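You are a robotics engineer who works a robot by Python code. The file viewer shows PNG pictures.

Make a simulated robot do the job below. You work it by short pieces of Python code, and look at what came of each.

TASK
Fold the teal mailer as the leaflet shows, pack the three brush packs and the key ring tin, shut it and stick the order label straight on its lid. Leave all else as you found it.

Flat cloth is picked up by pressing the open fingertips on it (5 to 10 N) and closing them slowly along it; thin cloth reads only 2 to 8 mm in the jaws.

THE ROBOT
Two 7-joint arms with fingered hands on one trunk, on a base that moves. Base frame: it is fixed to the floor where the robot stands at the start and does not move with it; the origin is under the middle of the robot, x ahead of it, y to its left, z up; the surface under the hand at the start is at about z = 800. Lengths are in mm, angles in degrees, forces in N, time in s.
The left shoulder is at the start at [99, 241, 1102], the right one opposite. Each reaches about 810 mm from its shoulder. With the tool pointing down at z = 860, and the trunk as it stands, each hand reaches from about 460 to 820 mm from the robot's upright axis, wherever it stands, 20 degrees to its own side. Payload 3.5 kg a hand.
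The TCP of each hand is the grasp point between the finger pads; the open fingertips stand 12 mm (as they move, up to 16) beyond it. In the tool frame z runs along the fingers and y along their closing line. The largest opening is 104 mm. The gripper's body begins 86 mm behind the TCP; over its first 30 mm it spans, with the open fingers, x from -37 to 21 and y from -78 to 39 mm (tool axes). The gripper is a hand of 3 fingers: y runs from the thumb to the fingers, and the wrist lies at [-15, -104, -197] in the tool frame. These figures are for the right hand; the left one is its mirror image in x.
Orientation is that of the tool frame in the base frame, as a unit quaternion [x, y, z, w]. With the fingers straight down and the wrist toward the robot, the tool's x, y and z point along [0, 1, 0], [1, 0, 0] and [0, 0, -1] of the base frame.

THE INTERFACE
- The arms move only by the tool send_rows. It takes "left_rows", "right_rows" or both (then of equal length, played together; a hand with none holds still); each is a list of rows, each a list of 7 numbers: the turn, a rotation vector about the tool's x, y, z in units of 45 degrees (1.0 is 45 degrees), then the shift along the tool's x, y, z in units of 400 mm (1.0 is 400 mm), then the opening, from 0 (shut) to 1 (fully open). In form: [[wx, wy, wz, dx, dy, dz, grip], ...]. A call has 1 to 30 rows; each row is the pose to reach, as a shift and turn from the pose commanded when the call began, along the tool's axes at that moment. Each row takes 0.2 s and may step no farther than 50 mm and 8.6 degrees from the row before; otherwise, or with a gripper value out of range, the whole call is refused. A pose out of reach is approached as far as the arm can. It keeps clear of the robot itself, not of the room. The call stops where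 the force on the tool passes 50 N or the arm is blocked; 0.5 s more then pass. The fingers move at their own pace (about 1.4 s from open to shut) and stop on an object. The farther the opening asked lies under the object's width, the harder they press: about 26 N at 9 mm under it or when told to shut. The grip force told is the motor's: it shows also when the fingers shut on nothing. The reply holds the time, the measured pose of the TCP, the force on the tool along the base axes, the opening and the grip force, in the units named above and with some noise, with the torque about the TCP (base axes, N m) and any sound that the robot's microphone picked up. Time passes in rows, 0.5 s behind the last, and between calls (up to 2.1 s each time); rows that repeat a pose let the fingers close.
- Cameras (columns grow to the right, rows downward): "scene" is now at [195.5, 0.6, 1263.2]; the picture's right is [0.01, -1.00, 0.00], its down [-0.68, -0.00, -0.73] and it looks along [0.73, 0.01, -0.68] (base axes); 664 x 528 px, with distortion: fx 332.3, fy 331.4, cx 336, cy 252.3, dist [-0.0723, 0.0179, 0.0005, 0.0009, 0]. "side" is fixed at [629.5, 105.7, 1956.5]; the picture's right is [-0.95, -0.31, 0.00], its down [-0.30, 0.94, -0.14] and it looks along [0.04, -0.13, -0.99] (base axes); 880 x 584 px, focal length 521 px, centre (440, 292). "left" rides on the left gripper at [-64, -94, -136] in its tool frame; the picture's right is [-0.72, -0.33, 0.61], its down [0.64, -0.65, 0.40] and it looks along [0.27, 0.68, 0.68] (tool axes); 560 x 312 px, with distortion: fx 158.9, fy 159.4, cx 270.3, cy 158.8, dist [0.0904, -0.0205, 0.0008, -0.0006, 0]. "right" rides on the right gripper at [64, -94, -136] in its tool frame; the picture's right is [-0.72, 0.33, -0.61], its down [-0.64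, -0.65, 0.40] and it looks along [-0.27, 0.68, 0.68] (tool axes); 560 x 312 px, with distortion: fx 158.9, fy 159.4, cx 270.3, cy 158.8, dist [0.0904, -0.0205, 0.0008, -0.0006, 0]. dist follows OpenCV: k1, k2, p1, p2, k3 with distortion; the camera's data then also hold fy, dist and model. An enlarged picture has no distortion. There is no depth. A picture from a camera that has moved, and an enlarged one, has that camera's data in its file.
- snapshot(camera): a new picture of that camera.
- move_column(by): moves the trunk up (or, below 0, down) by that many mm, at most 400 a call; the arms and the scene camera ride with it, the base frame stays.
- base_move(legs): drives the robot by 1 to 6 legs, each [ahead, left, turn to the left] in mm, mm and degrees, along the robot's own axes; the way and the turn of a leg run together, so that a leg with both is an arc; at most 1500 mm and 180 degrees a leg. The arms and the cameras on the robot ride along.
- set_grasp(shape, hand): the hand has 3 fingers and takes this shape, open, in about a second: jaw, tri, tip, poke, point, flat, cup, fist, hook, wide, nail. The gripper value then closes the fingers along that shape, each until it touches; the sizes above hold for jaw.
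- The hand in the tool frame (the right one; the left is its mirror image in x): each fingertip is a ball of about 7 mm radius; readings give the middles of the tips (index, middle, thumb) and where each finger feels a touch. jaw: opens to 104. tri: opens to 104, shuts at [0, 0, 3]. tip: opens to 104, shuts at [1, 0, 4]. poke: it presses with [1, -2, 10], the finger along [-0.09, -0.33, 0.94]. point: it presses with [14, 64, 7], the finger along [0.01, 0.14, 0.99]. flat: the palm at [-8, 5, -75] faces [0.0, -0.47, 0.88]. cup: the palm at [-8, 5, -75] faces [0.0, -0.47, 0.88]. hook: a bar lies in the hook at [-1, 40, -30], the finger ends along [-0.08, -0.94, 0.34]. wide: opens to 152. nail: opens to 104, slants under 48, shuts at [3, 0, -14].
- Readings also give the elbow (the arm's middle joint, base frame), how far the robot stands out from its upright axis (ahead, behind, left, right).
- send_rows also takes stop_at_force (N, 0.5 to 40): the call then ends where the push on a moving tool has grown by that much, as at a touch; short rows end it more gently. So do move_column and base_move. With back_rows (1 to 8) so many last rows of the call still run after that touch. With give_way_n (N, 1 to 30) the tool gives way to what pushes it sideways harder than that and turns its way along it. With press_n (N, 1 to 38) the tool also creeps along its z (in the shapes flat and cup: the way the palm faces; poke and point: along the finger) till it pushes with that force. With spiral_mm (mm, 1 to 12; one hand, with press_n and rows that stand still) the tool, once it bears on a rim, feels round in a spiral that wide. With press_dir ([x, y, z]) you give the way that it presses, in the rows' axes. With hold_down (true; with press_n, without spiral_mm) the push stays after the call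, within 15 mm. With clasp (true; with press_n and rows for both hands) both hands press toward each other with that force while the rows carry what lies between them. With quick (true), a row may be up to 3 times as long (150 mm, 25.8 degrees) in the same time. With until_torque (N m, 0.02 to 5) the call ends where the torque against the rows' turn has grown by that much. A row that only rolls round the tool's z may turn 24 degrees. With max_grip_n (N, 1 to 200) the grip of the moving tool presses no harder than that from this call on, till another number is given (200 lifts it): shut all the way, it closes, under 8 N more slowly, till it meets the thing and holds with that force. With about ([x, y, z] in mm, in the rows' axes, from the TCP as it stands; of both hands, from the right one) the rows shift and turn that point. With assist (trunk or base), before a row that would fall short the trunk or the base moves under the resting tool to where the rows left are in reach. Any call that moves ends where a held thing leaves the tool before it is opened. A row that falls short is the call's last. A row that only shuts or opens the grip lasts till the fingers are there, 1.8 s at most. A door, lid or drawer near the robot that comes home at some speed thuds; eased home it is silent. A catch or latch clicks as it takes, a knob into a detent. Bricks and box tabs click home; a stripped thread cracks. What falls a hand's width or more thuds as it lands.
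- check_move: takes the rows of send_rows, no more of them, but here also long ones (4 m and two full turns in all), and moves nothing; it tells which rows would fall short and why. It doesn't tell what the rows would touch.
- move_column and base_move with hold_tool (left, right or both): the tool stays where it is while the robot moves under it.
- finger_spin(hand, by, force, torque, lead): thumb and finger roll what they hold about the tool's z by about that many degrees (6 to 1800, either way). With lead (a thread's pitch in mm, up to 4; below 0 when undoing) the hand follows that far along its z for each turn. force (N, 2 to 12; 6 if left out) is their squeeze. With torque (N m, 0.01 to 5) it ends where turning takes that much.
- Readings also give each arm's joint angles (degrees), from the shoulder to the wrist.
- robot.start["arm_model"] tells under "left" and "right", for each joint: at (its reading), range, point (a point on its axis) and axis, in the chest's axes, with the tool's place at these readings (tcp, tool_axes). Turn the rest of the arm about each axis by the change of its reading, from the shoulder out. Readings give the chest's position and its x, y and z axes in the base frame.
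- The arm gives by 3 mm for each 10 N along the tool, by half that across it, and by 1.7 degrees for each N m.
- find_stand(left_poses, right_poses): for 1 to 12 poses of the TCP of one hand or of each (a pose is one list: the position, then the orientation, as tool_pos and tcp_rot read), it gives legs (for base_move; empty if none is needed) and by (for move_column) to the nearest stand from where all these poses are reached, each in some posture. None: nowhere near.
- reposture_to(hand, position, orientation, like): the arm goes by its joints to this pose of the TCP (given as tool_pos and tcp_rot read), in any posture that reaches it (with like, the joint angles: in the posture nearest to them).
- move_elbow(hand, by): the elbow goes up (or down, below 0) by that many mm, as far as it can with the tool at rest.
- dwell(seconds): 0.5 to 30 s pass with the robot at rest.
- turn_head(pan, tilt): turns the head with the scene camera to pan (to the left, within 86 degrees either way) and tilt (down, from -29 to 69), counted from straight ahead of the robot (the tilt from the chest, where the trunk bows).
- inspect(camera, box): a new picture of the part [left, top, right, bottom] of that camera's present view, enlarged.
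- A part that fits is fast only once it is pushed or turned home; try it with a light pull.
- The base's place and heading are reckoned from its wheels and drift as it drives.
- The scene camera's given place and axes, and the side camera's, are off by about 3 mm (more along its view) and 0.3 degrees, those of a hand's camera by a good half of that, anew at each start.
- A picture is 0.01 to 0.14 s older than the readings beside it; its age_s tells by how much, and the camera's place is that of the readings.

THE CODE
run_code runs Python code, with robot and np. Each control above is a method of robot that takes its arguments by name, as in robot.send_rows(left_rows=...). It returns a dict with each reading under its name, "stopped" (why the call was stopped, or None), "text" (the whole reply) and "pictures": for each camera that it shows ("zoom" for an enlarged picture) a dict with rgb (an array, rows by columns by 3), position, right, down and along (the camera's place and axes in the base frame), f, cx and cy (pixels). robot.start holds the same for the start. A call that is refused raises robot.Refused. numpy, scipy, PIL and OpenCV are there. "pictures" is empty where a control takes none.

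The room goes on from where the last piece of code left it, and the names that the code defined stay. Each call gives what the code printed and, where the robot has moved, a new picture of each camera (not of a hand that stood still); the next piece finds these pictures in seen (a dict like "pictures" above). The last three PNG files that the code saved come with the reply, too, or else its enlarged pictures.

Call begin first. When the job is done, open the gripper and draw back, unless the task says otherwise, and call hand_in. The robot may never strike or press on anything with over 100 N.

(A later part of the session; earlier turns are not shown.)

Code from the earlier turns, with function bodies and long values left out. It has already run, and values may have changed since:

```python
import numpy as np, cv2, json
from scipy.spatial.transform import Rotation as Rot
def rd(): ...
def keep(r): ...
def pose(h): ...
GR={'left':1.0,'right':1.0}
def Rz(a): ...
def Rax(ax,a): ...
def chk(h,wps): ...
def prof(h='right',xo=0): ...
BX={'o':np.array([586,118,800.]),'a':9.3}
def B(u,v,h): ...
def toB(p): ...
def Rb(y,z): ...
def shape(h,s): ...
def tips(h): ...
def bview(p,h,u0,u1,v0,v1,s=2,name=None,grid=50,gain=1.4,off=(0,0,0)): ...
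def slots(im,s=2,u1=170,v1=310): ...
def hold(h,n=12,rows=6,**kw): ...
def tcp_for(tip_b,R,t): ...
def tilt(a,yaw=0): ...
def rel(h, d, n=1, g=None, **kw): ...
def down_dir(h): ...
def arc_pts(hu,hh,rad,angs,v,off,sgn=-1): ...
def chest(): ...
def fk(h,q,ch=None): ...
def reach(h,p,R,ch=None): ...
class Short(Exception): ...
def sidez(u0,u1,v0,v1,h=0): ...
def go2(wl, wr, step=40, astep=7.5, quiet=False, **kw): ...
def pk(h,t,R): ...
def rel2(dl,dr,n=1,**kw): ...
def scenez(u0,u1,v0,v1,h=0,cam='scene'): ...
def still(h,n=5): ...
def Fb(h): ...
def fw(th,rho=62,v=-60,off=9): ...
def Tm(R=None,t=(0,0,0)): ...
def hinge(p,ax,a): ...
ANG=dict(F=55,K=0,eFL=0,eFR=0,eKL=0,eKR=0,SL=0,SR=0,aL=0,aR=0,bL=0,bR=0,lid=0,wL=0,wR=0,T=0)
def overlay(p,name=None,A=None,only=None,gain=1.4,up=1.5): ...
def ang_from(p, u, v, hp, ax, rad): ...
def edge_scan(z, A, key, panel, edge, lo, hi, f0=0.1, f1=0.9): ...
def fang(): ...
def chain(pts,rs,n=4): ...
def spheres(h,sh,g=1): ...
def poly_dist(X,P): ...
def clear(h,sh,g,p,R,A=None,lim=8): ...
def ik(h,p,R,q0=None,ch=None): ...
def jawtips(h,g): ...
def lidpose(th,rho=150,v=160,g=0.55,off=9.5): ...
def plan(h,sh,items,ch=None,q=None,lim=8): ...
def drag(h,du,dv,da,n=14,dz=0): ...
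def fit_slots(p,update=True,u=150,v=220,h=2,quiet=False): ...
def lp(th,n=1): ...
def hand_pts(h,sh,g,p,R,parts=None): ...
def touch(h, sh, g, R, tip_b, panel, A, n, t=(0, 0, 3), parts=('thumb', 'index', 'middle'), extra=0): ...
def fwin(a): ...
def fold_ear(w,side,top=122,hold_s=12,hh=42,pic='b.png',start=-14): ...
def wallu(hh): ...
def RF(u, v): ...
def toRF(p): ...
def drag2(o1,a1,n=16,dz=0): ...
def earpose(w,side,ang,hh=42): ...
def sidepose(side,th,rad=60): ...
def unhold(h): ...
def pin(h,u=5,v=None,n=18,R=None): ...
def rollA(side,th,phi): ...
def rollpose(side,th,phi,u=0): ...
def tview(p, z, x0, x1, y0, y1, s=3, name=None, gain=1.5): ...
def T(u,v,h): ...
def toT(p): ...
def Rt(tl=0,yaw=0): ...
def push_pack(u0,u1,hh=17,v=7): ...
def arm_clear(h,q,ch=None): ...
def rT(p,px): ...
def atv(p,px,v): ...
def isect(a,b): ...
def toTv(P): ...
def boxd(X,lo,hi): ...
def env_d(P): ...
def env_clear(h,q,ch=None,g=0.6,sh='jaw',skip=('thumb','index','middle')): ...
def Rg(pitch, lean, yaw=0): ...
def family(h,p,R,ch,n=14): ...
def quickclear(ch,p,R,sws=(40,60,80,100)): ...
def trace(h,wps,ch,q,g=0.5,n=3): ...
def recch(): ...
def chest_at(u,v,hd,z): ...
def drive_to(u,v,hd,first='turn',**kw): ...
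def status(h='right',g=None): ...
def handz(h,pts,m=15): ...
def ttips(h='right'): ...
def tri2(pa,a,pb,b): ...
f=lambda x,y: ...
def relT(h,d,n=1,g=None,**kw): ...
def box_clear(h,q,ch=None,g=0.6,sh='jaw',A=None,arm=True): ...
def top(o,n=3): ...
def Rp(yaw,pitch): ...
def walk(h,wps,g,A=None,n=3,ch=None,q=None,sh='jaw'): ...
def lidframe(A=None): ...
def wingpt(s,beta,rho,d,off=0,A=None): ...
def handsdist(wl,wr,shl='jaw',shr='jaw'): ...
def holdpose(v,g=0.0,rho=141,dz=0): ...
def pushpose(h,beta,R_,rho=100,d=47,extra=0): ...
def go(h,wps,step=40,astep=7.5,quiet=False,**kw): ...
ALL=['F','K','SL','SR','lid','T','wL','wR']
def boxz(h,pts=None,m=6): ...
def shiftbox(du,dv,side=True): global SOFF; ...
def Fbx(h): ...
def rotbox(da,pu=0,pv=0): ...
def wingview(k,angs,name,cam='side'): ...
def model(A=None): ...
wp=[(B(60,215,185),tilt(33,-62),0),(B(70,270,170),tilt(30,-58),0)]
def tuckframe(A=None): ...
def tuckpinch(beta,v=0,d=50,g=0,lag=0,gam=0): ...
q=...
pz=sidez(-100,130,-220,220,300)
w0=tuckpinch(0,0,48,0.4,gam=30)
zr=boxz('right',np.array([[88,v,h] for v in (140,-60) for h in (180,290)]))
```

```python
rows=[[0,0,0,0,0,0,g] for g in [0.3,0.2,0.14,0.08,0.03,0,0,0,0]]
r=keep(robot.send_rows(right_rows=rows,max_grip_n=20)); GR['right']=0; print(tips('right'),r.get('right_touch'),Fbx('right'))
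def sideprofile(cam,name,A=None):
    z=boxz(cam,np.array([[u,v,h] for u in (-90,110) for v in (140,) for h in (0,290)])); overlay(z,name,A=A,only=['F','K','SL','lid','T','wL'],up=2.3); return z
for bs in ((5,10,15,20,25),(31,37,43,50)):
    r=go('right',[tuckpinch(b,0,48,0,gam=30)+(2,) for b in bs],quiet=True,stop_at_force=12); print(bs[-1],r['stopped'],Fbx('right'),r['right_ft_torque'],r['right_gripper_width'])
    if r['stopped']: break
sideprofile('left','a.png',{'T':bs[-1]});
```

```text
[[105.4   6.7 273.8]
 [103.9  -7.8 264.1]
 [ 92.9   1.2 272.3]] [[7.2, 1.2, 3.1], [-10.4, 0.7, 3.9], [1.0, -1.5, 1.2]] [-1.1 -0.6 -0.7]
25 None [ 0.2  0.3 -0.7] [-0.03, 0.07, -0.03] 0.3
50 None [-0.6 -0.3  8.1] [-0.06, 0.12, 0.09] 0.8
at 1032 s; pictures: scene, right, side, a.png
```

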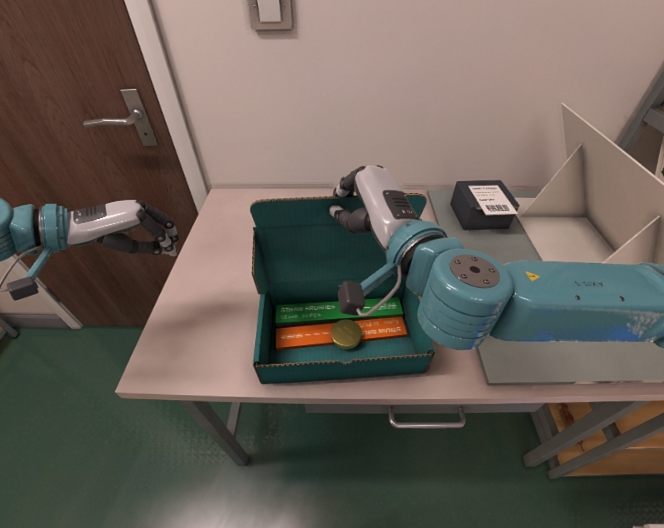

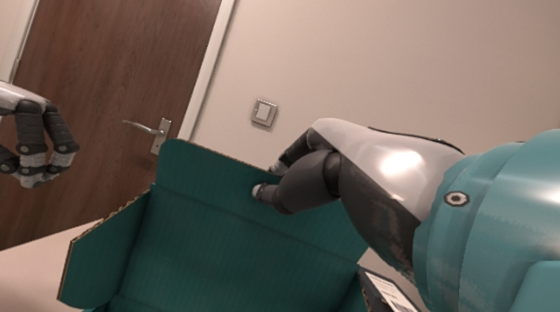

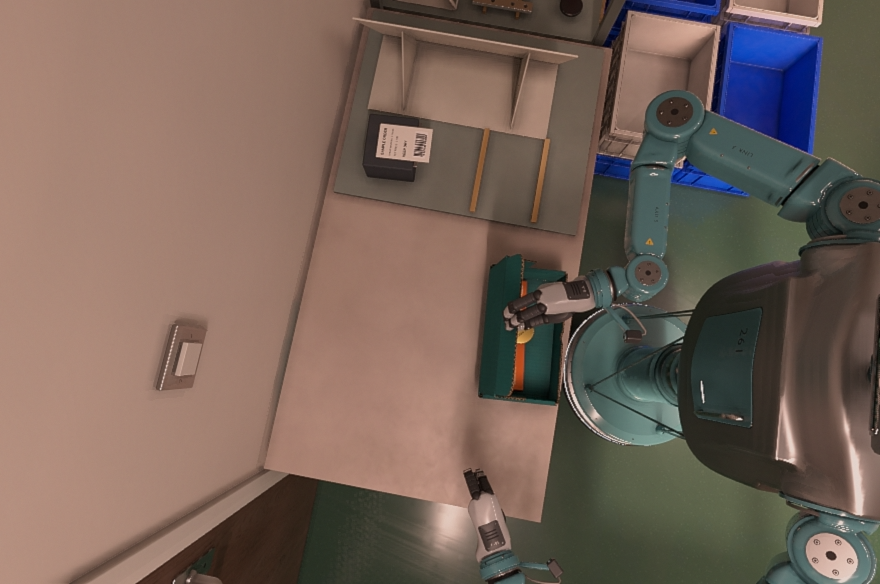

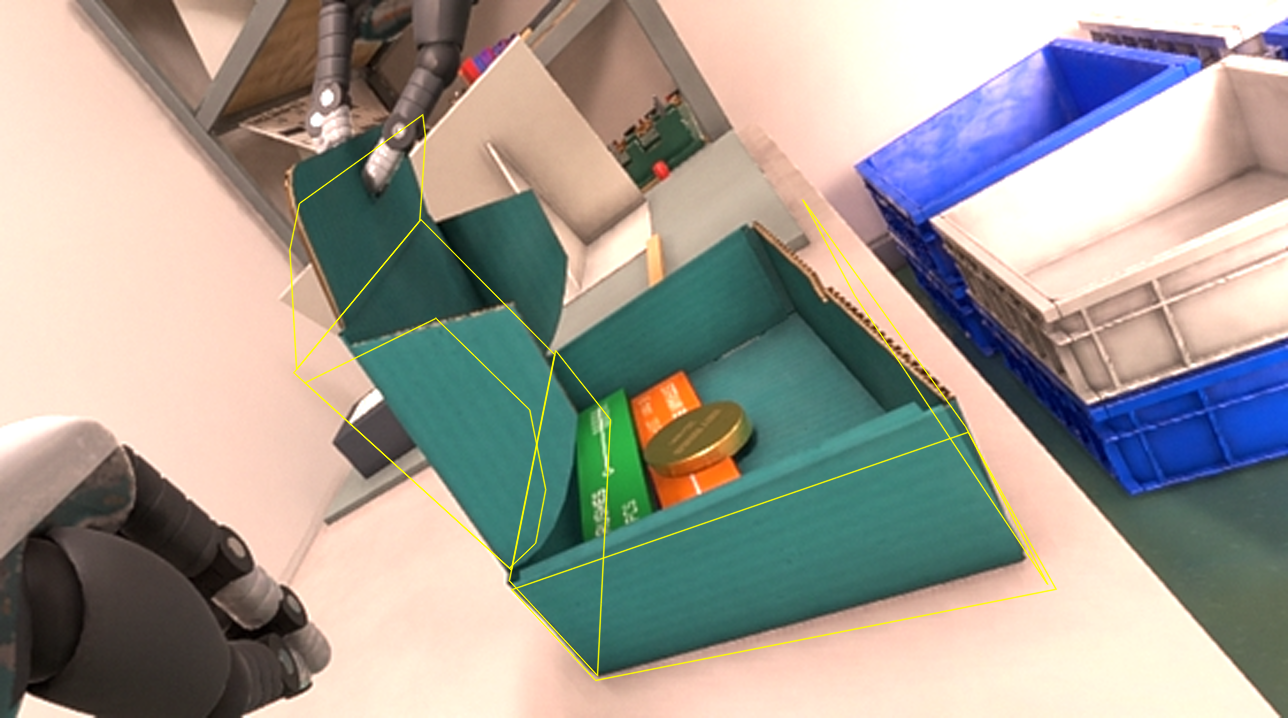

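```python
z=sidez(-110,130,-190,190,250)
a=bview(z,75,-110,120,-170,170,3,'a.png',grid=20); print(tips('right'),rd().get('right_touch'))
```

```text
[[ 65.7   1.3 267.9]
 [ 68.1  -9.1 262.4]
 [ 54.3   1.  261.5]] [[1.8, 4.3, 2.1], [-9.8, 1.9, 2.4], [1.1, 0.6, 3.9]]
at 1032 s; pictures: a.png
```

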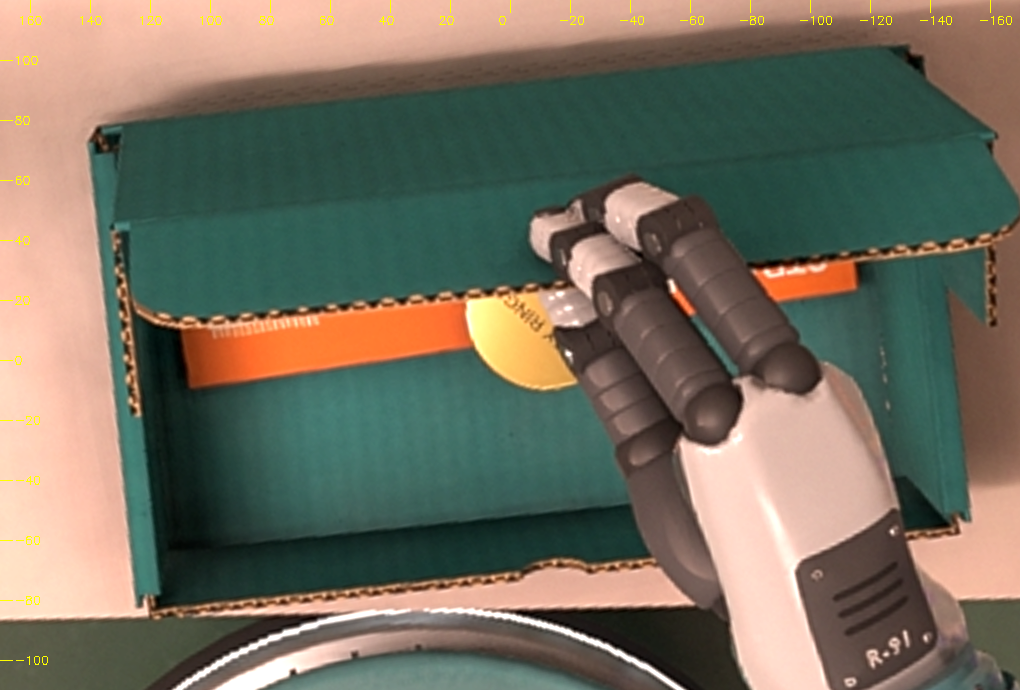

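```python
shiftbox(9.6,-6.1,side=False); rotbox(5.8); ANG['lid']=1; print(BX,tips('right'))
vv=float(tips('right')[2,1])
r=keep(robot.send_rows(right_rows=[[0,0,0,0,0,0,0]]*2,max_grip_n=200))
for bs in ((36,41,46),(52,58,64)):
    wp=[tuckpinch(b,vv,43,0,lag=min(0,b-50)-2,gam=30)+(2,) for b in bs]; print([np.round(toB(w_[0])).tolist() for w_ in wp],toB(pose('right')[0]))
    r=go('right',wp,quiet=True,stop_at_force=10); print(bs[-1],r['stopped'],Fbx('right'),r['right_ft_torque'],r['right_gripper_width'])
    if r['stopped'] or Fbx('right')[2]>11: break
sideprofile('left','b.png',{'T':bs[-1]}); z=sidez(-110,130,-190,190,250)
a=bview(z,75,-110,120,-170,170,3,'a.png',grid=20)
```

```text
{'o': array([490. , -17.1, 800. ]), 'a': 11.8} [[ 56.6   1.7 267.9]
 [ 57.9  -8.9 262.4]
 [ 45.2   2.6 261.5]]
[[50.0, 1.0, 261.0], [47.0, 1.0, 259.0], [45.0, 1.0, 256.0]] [ 48.4  -1.1 265.1]
46 stopped in row 6 (right hand): the force on the tool changed by as much as was asked; the commanded pose now lies on the row's line, as far along as the tool got [-1.2 -0.5  3. ] [-0.03, 0.22, 0.03] 0.9
at 1034 s; pictures: scene, right, side, b.png, a.png
```

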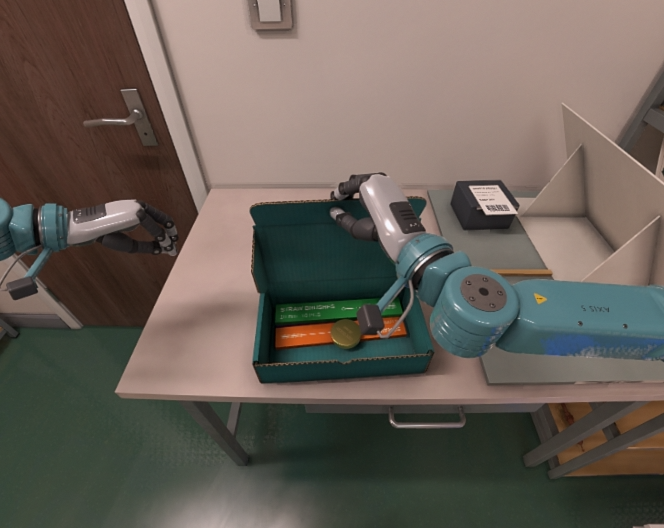

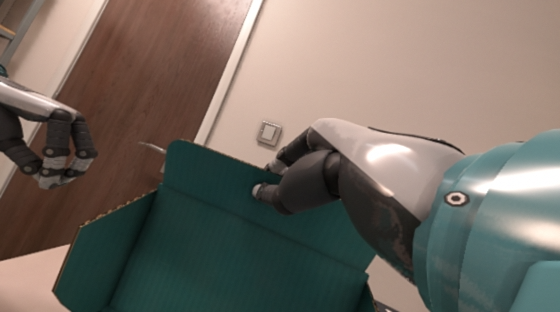

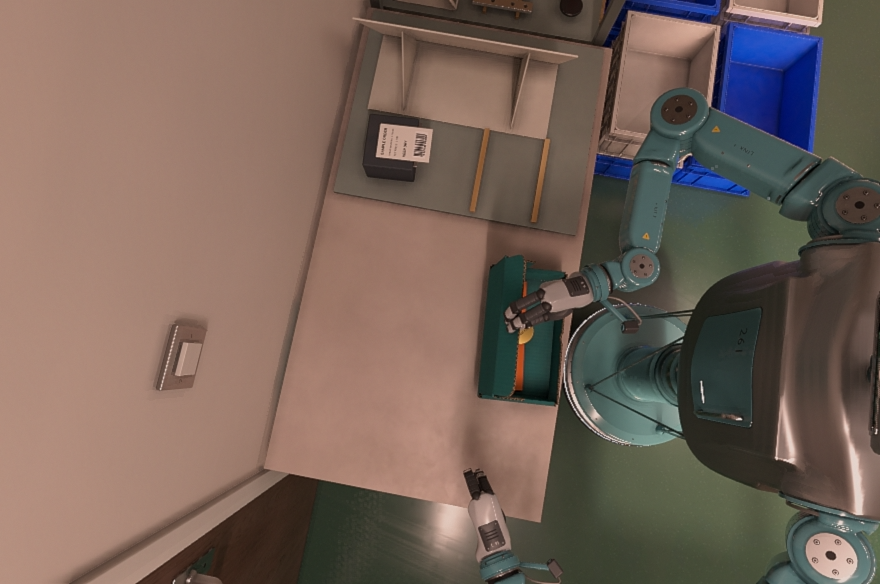

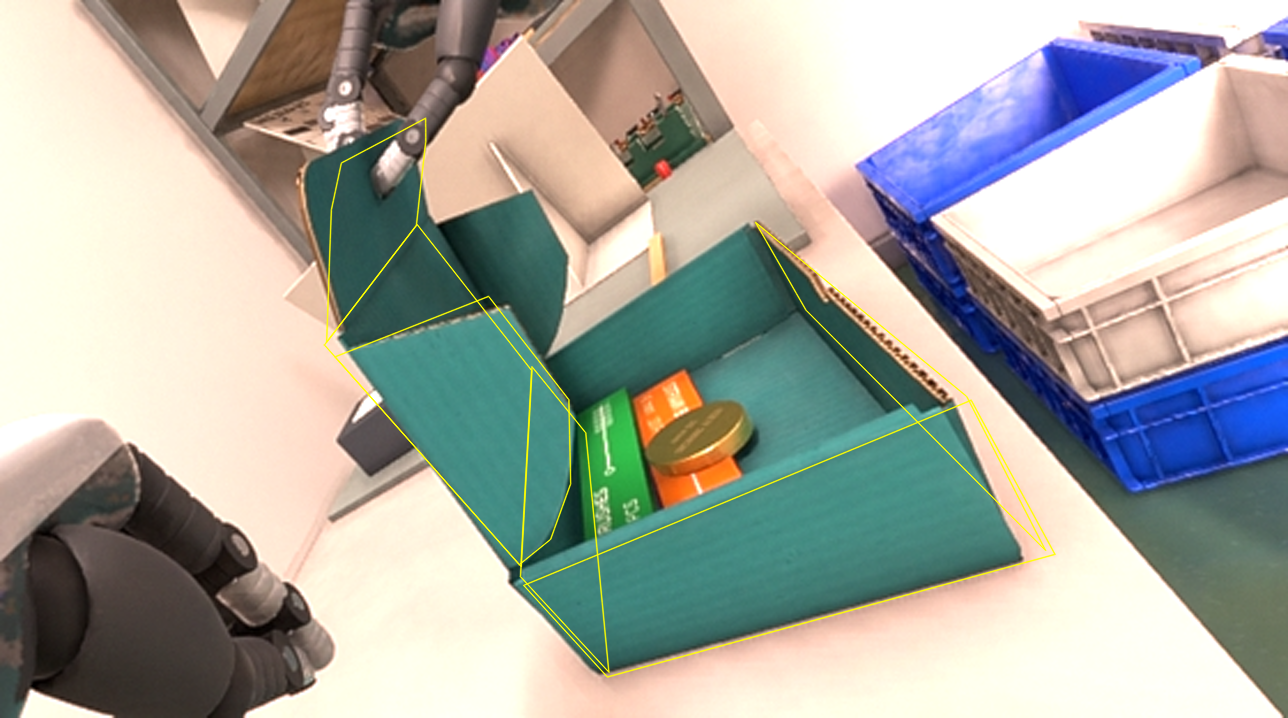

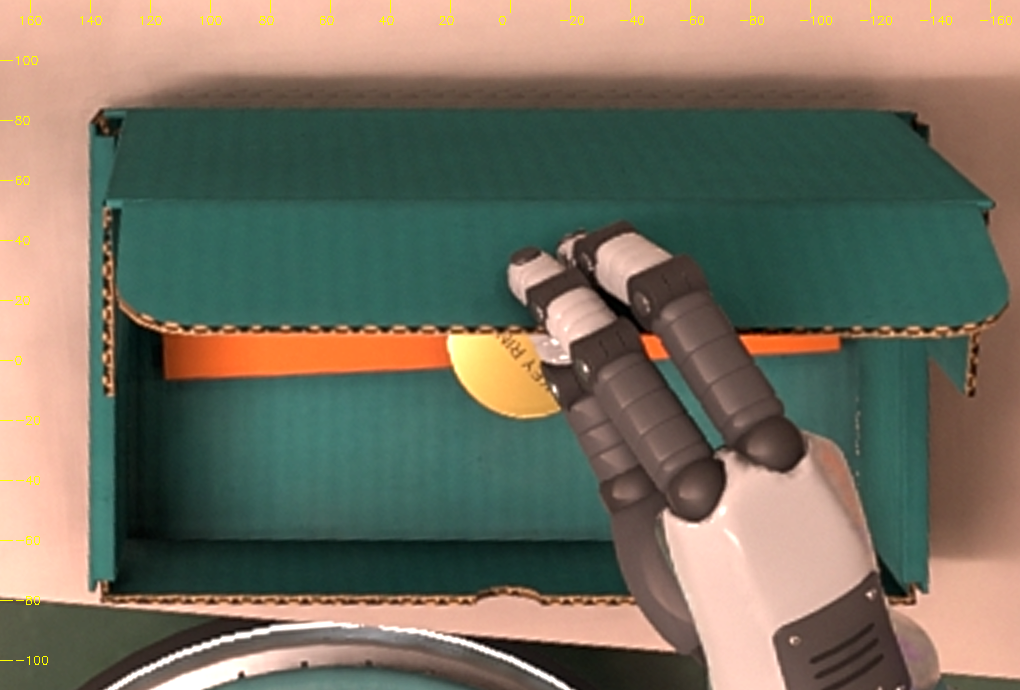

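```python
print(toB(pose('right')[0]),tips('right'),rd().get('right_touch'))
ANG['lid']=3
for b,ld in ((42,14),(50,14),(58,12)):
    w_=tuckpinch(b,vv,43,0,lag=-ld,gam=30)+(4,)
    r=go('right',[w_],quiet=True,stop_at_force=22); print(b,np.round(toB(w_[0]),1),np.round(toB(pose('right')[0]),1),r['stopped'],Fbx('right'),r['right_ft_torque'],r['right_gripper_width'])
    if r['stopped'] or Fbx('right')[2]>20: break
sideprofile('left','b.png',{'T':b}); z=sidez(-110,130,-190,190,250)
a=bview(z,75,-110,120,-170,170,3,'a.png',grid=20)
```

```text
[ 47.   -0.3 264.1] [[ 53.2   6.1 270.4]
 [ 56.4  -9.6 263. ]
 [ 44.    2.6 260.9]] [[6.1, 5.3, 2.0], [-11.4, 0.6, 0.3], [0.9, -0.1, 3.1]]
42 [ 40.5   1.1 256.9] [ 37.7   0.9 261.7] None [-1.5 -1.2  8.2] [0.04, 0.17, -0.01] 0.7
50 [ 36.5   1.1 252. ] [ 38.    3.  250.5] None [-3.1 -1.5 10.7] [0.06, 0.0, -0.01] 0.0
58 [ 33.1   1.1 246.8] [ 33.4   1.5 246. ] None [-2.4  0.4  7.7] [0.1, 0.05, -0.02] 0.0
at 1039 s; pictures: scene, right, side, b.png, a.png
```

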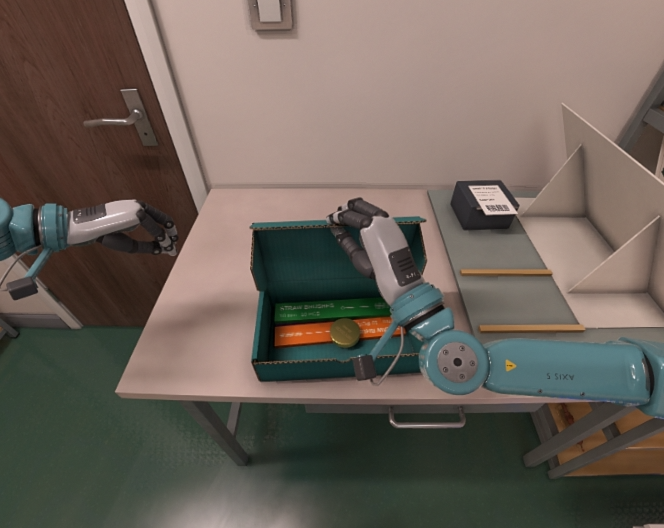

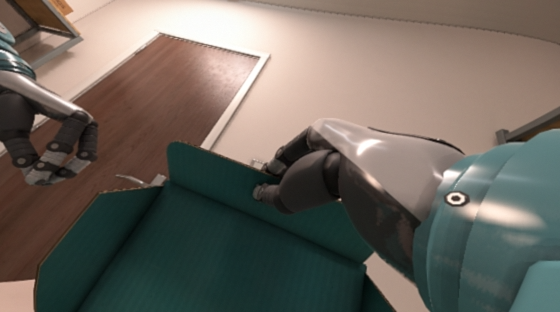

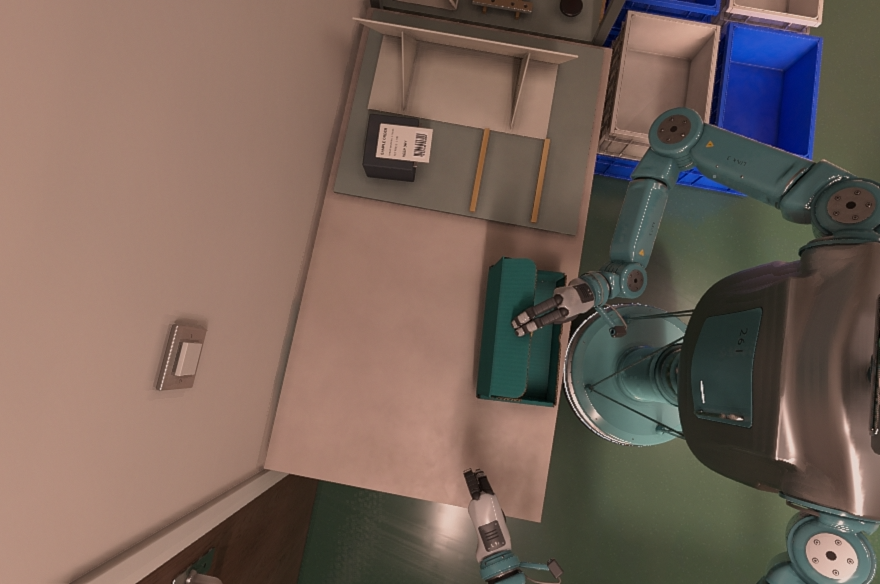

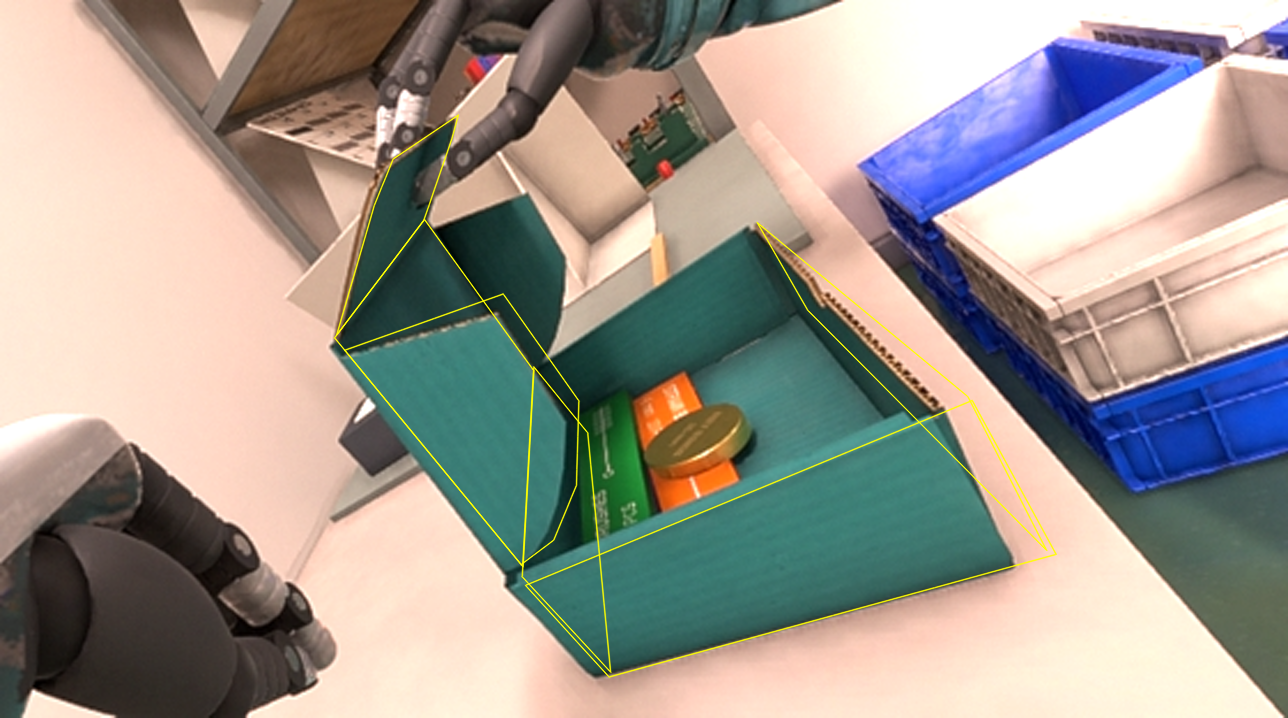

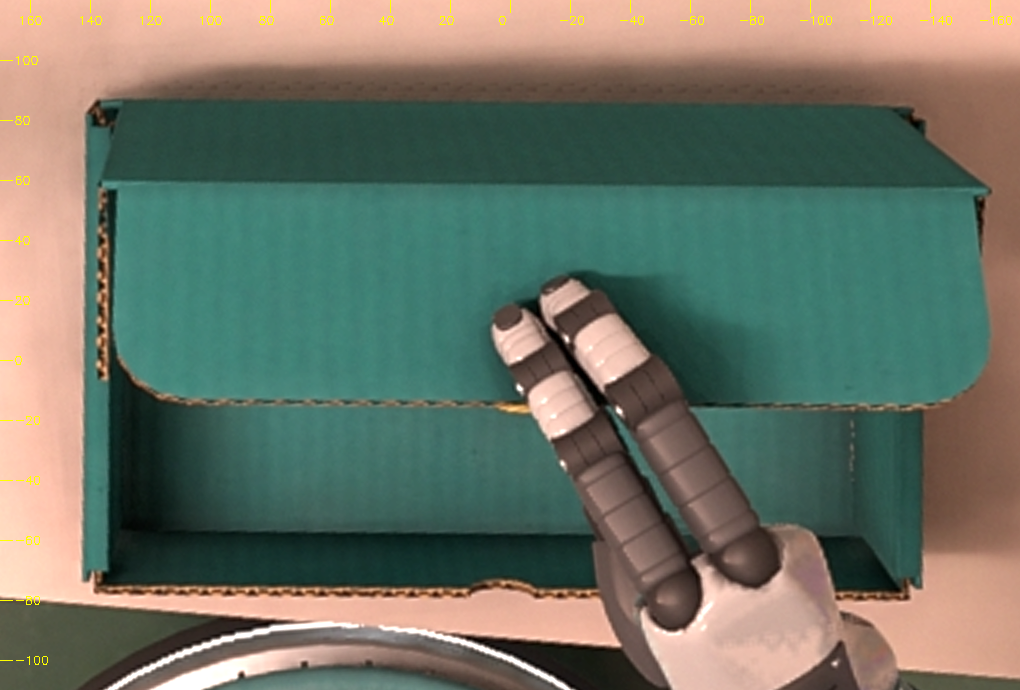

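```python
shiftbox(2.3,1.8,side=False); rotbox(-0.4); ANG['lid']=2.5
wp=[tuckpinch(b,0,44,0,lag=lg,gam=30)+(2,) for b,lg in ((66,-8),(74,-4),(82,0),(90,5),(97,9),(103,13))]
q=np.array(rd()['right_joint angles'])
for w_,b in zip(wp,(66,74,82,90,97,103)):
    q,e=ik('right',w_[0],w_[1],q); o=box_clear('right',q,None,0.05,'jaw',{'T':b}); o={k:v for k,v in o.items() if k not in('thumb/T','index/T','middle/T')}; o.update(env_clear('right',q,None,0)[0])
    print('  ',b,np.round(toB(w_[0])),'d%.0f e%.0f'%(reach('right',w_[0],w_[1]),e),np.round(q).astype(int).tolist(),top(o,2))
r=chk('right',wp)
if 'every row is in reach' in r['text']:
    r=go('right',wp[:3],quiet=True,stop_at_force=15); print(r['stopped'],Fbx('right'),r['right_ft_torque'],top(box_clear('right',np.array(r['right_joint angles']),None,0.05,'jaw',{'T':82}),6))
    sideprofile('left','b.png',{'T':82})
```

```text
66 [ 31.  -2. 242.] d359 e0 [52, 36, -80, 115, -73, -51, 120] [('middle/lid', 31), ('thumb/lid', 35)]
   74 [ 29.  -2. 236.] d372 e0 [47, 34, -77, 112, -83, -49, 124] [('middle/lid', 30), ('thumb/lid', 36)]
   82 [ 28.  -1. 230.] d387 e0 [47, 34, -79, 108, -91, -52, 130] [('middle/lid', 30), ('thumb/lid', 36)]
   90 [ 28.  -1. 223.] d400 e0 [51, 33, -84, 105, -94, -58, 133] [('middle/lid', 29), ('wrist/F', 30)]
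   97 [ 28.  -1. 218.] d413 e0 [54, 32, -90, 101, -97, -63, 136] [('wrist/F', 17), ('wrist/SR', 22)]
   103 [ 29.  -2. 213.] d424 e0 [56, 31, -93, 98, -98, -67, 138] [('wrist/F', 8), ('wrist/SR', 13)]
every row is in reach
right fingertips at the last pose, as now bent (base frame): [[522.0, -5.0, 1016.0], [533.0, -17.0, 1014.0], [525.0, -11.0, 1004.0]]
None [-1.7  0.8  6.8] [0.02, -0.03, 0.06] [('index/T', 0), ('middle/T', 0), ('thumb/T', 1), ('middle/lid', 29), ('thumb/lid', 36), ('index/lid', 38)]
at 1041 s; pictures: scene, right, side, b.png
```

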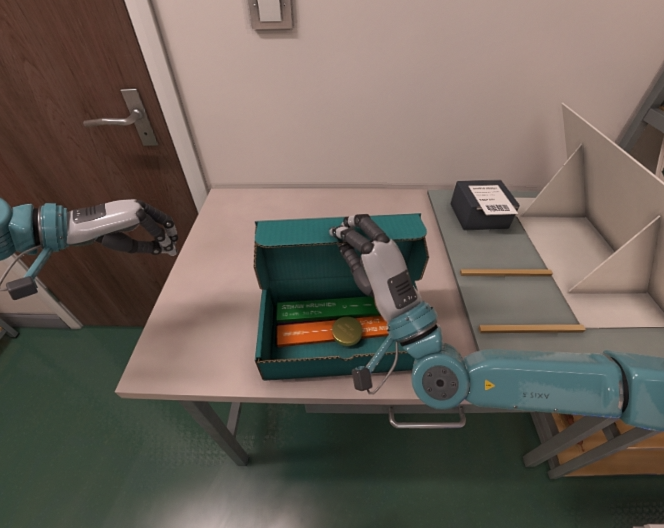

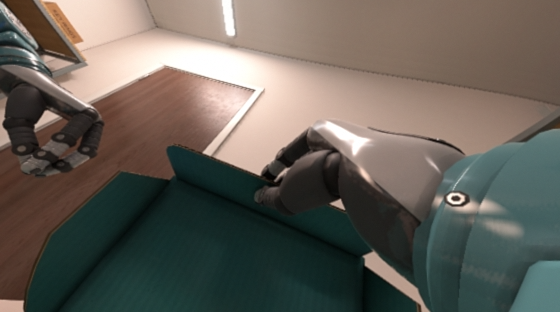

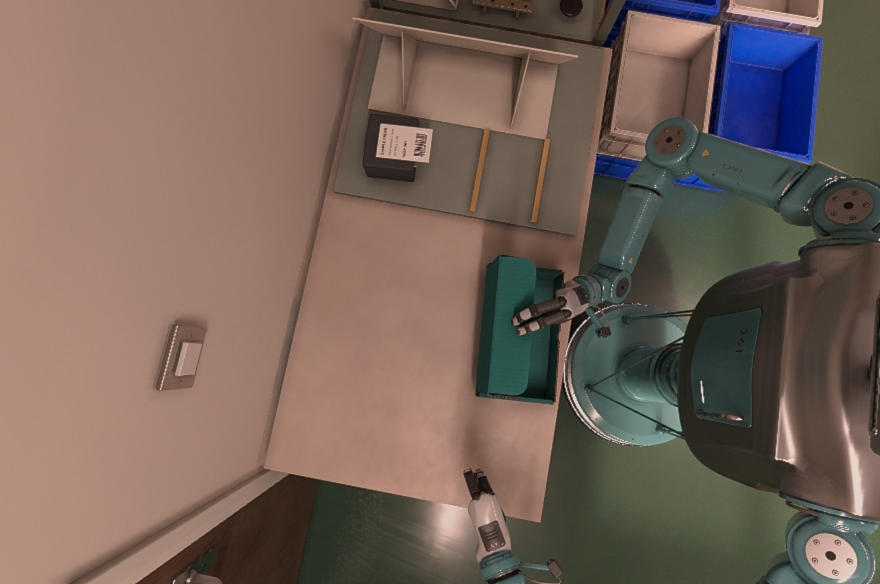

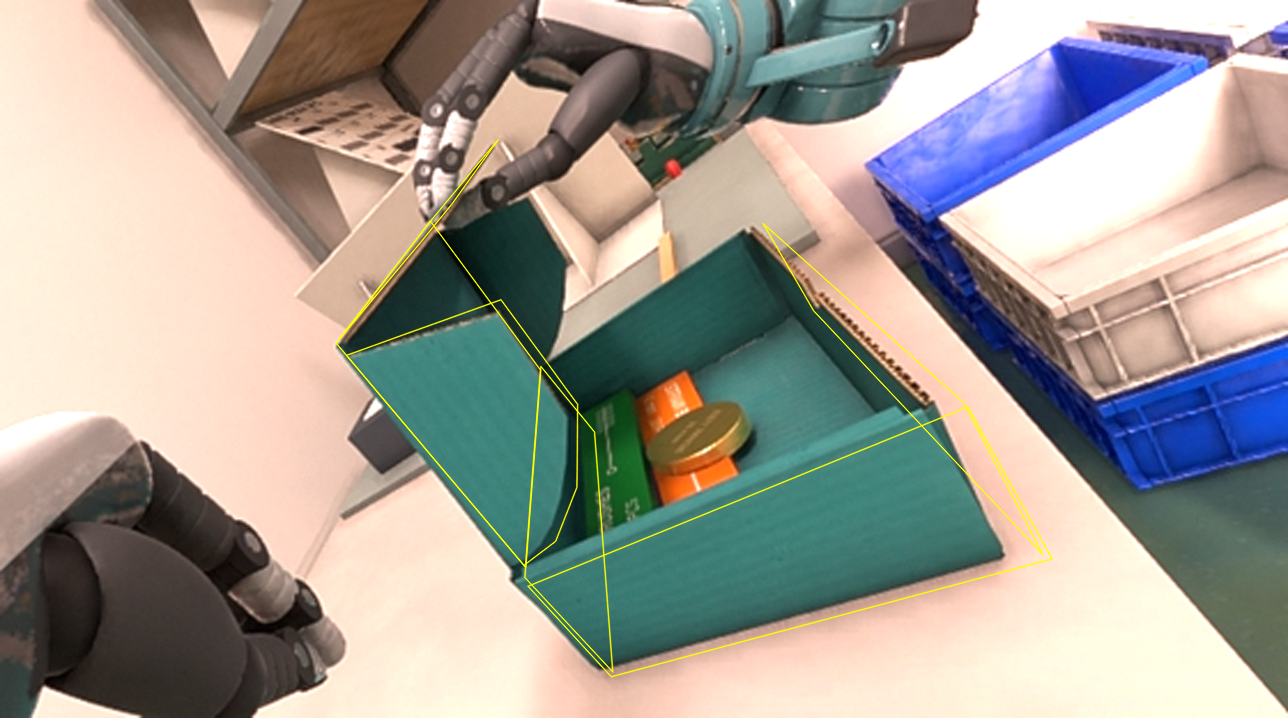

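```python
p_,R_=pose('right')
r=go('right',[(p_+Rz(BX['a']).apply([-0.5,0,-7.5]),R_*Rot.from_rotvec([0,0,0]),0,2),(p_+Rz(BX['a']).apply([0,0,-15]),Rax(Rz(BX['a']).apply([0,-1,0]),3)*R_,0,2)],quiet=True,stop_at_force=12)
print(r['stopped'],Fbx('right'),r['right_ft_torque'],top(box_clear('right',np.array(r['right_joint angles']),None,0.05,'jaw',{'T':100}),8),tips('right'))
z=sidez(-110,130,-190,190,250); a=bview(z,75,-110,120,-170,170,3,'a.png',grid=20)
sideprofile('left','b.png',{'T':100});
```

```text
None [-1.6  0.9  7.7] [0.14, -0.13, -0.02] [('middle/T', -3), ('index/T', 0), ('thumb/T', 2), ('wrist/F', 25), ('middle/lid', 28), ('wrist/SR', 28), ('fa/F', 31), ('fa/SR', 34)] [[ 25.5   1.4 220.9]
 [ 35.5 -10.7 223.9]
 [ 29.1  -5.5 209.4]]
at 1042 s; pictures: scene, right, side, a.png, b.png
```

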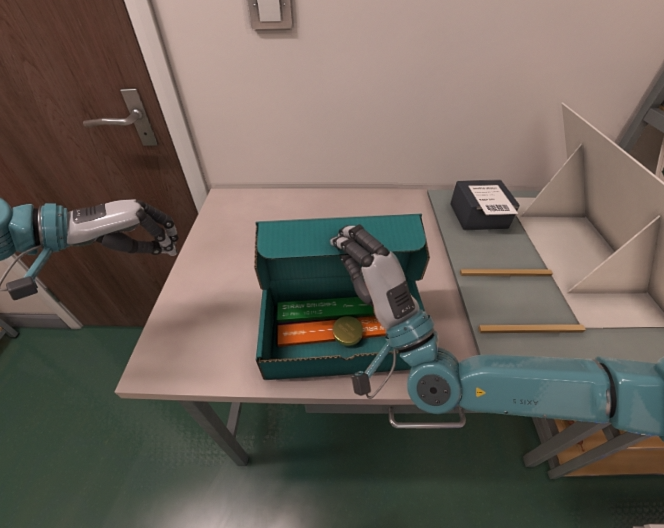

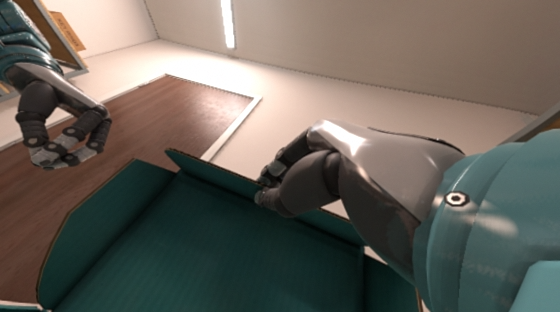

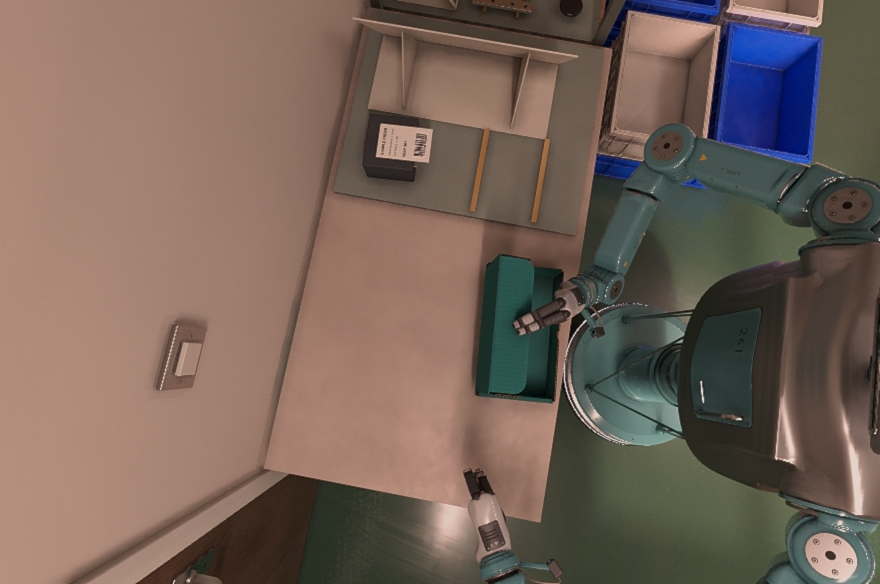

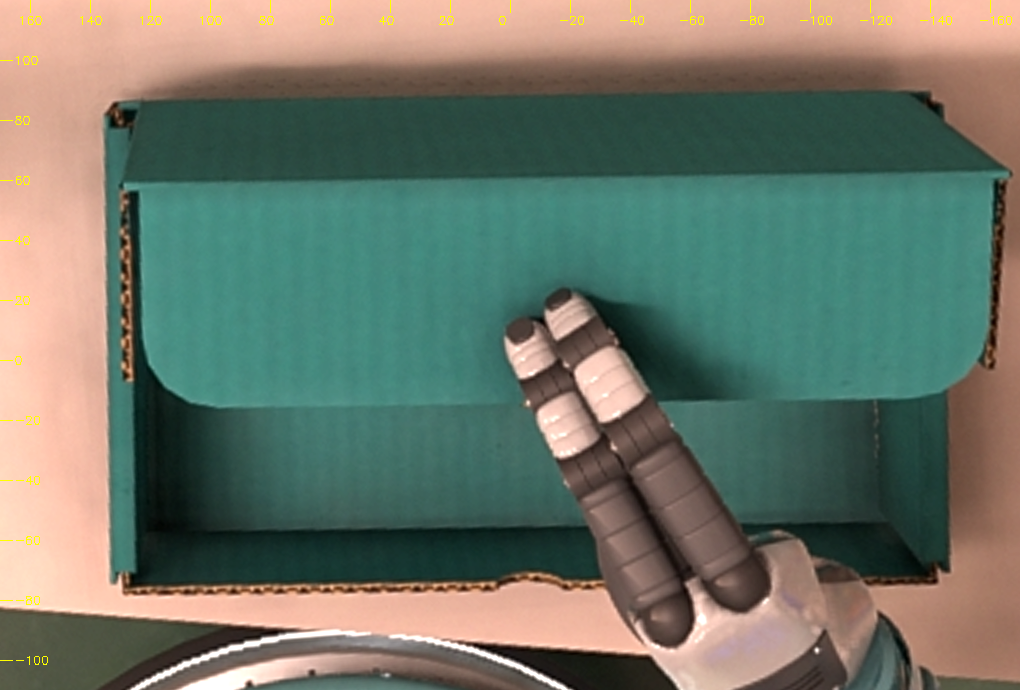

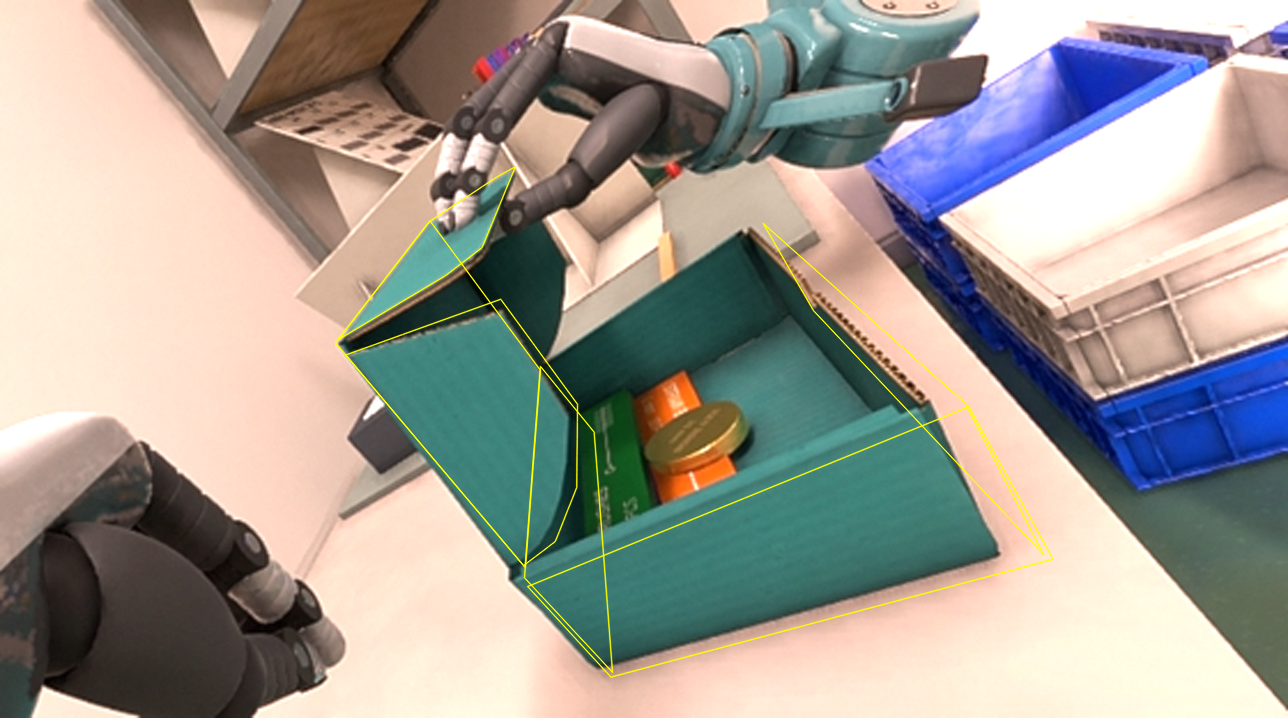

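```python
shiftbox(4.7,-5.7,side=False); rotbox(0.95)
r=rel('right',[0,0,14],4); print(Fbx('right'))
r=rel('right',[0,0,6],6,g=0.38); print(Fbx('right'),r.get('right_touch'))
r=rel('right',[-45,-15,8],5); print(Fbx('right'),toB(pose('right')[0]))
wp=[(B(-30,-90,300),tilt(50,20),0.38),(B(10,-190,270),tilt(28,45),0.38)]
wst=walk('right',wp,0.38,A={'T':72},n=2)
if wst>12: go('right',wp,quiet=True)
z=sidez(-110,130,-190,190,250); a=bview(z,75,-110,120,-170,170,3,'a.png',grid=20)
sideprofile('left','b.png',{'T':72,'lid':0});
```

```text
[-0.4  1.7  2.3]
[-0.7 -0.4 -0.1] [[7.1, 20.6, 2.9], None, None]
[ 0.8 -1.  -0.2] [-20.9 -13.5 238. ]
[ 12. 225. 269.] d263 e0 [59, 52, -85, 138, -53, -57, 101] [('thumb/T', 35), ('middle/T', 43), ('index/T', 46)]
[ 11. 186. 300.] d213 e20 [44, 50, -44, 144, 4, -55, 57] [('thumb/T', 39), ('middle/T', 61), ('index/T', 61)]
[ 35. 138. 285.] d272 e0 [51, 65, -41, 136, 41, -38, 38] [('index/T', 47), ('thumb/T', 50), ('middle/T', 51)]
[ 60.  90. 270.] d356 e0 [54, 64, -36, 116, 90, -46, -11] [('index/T', 50), ('middle/T', 61), ('middle/lid', 75)]
Traceback (most recent call last):
  File "code169", line 7, in <module>
    if wst>12: go('right',wp,quiet=True)
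               ~~^^^^^^^^^^^^^^^^^^^^^^^
  File "code145", line 4, in go
    if min(d)<252 and min(d)<reach(h,p0,R0)-1: raise Short('too near: %.0f'%min(d))
                                               ^^^^^^^^^^^^^^^^^^^^^^^^^^^^^^^^^^^^
Short: too near: 213
at 1047 s; pictures: scene, right, side
```

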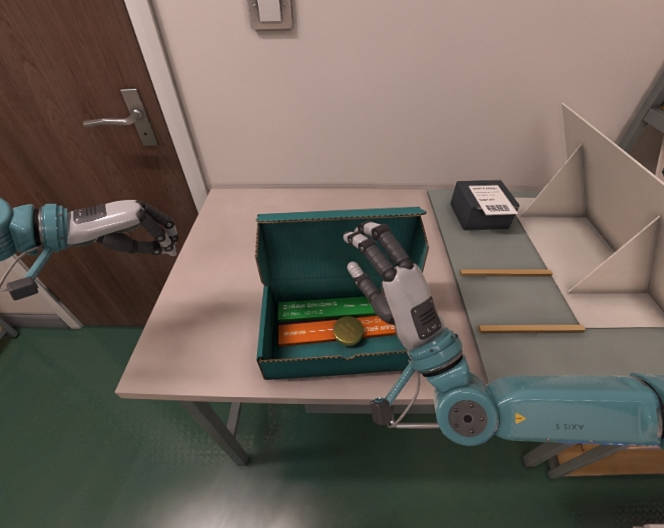

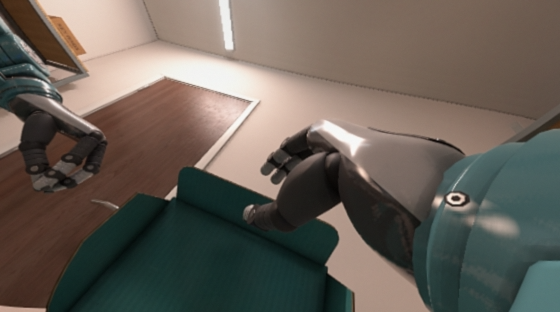

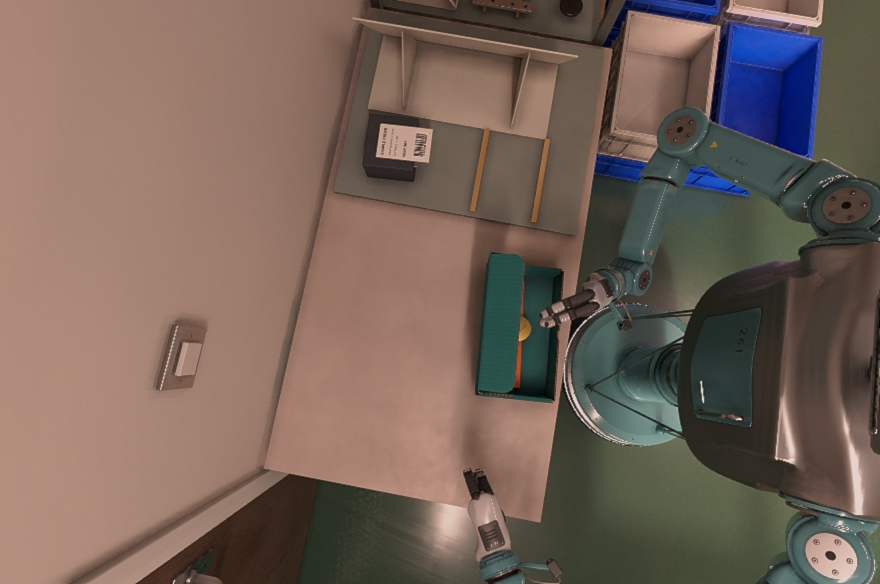

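```python
z=sidez(-110,130,-190,190,250); a=bview(z,75,-110,120,-170,170,3,'a.png',grid=20)
sideprofile('left','b.png',{'T':72,'lid':-2});
zr=boxz('right',np.array([[u,v,h] for u in (10,90) for v in (140,-140) for h in (70,250)])); overlay(zr,'c.png',A={'T':72,'lid':-2},only=ALL,up=2.3);
```

```text
at 1047 s; pictures: a.png, b.png, c.png
```

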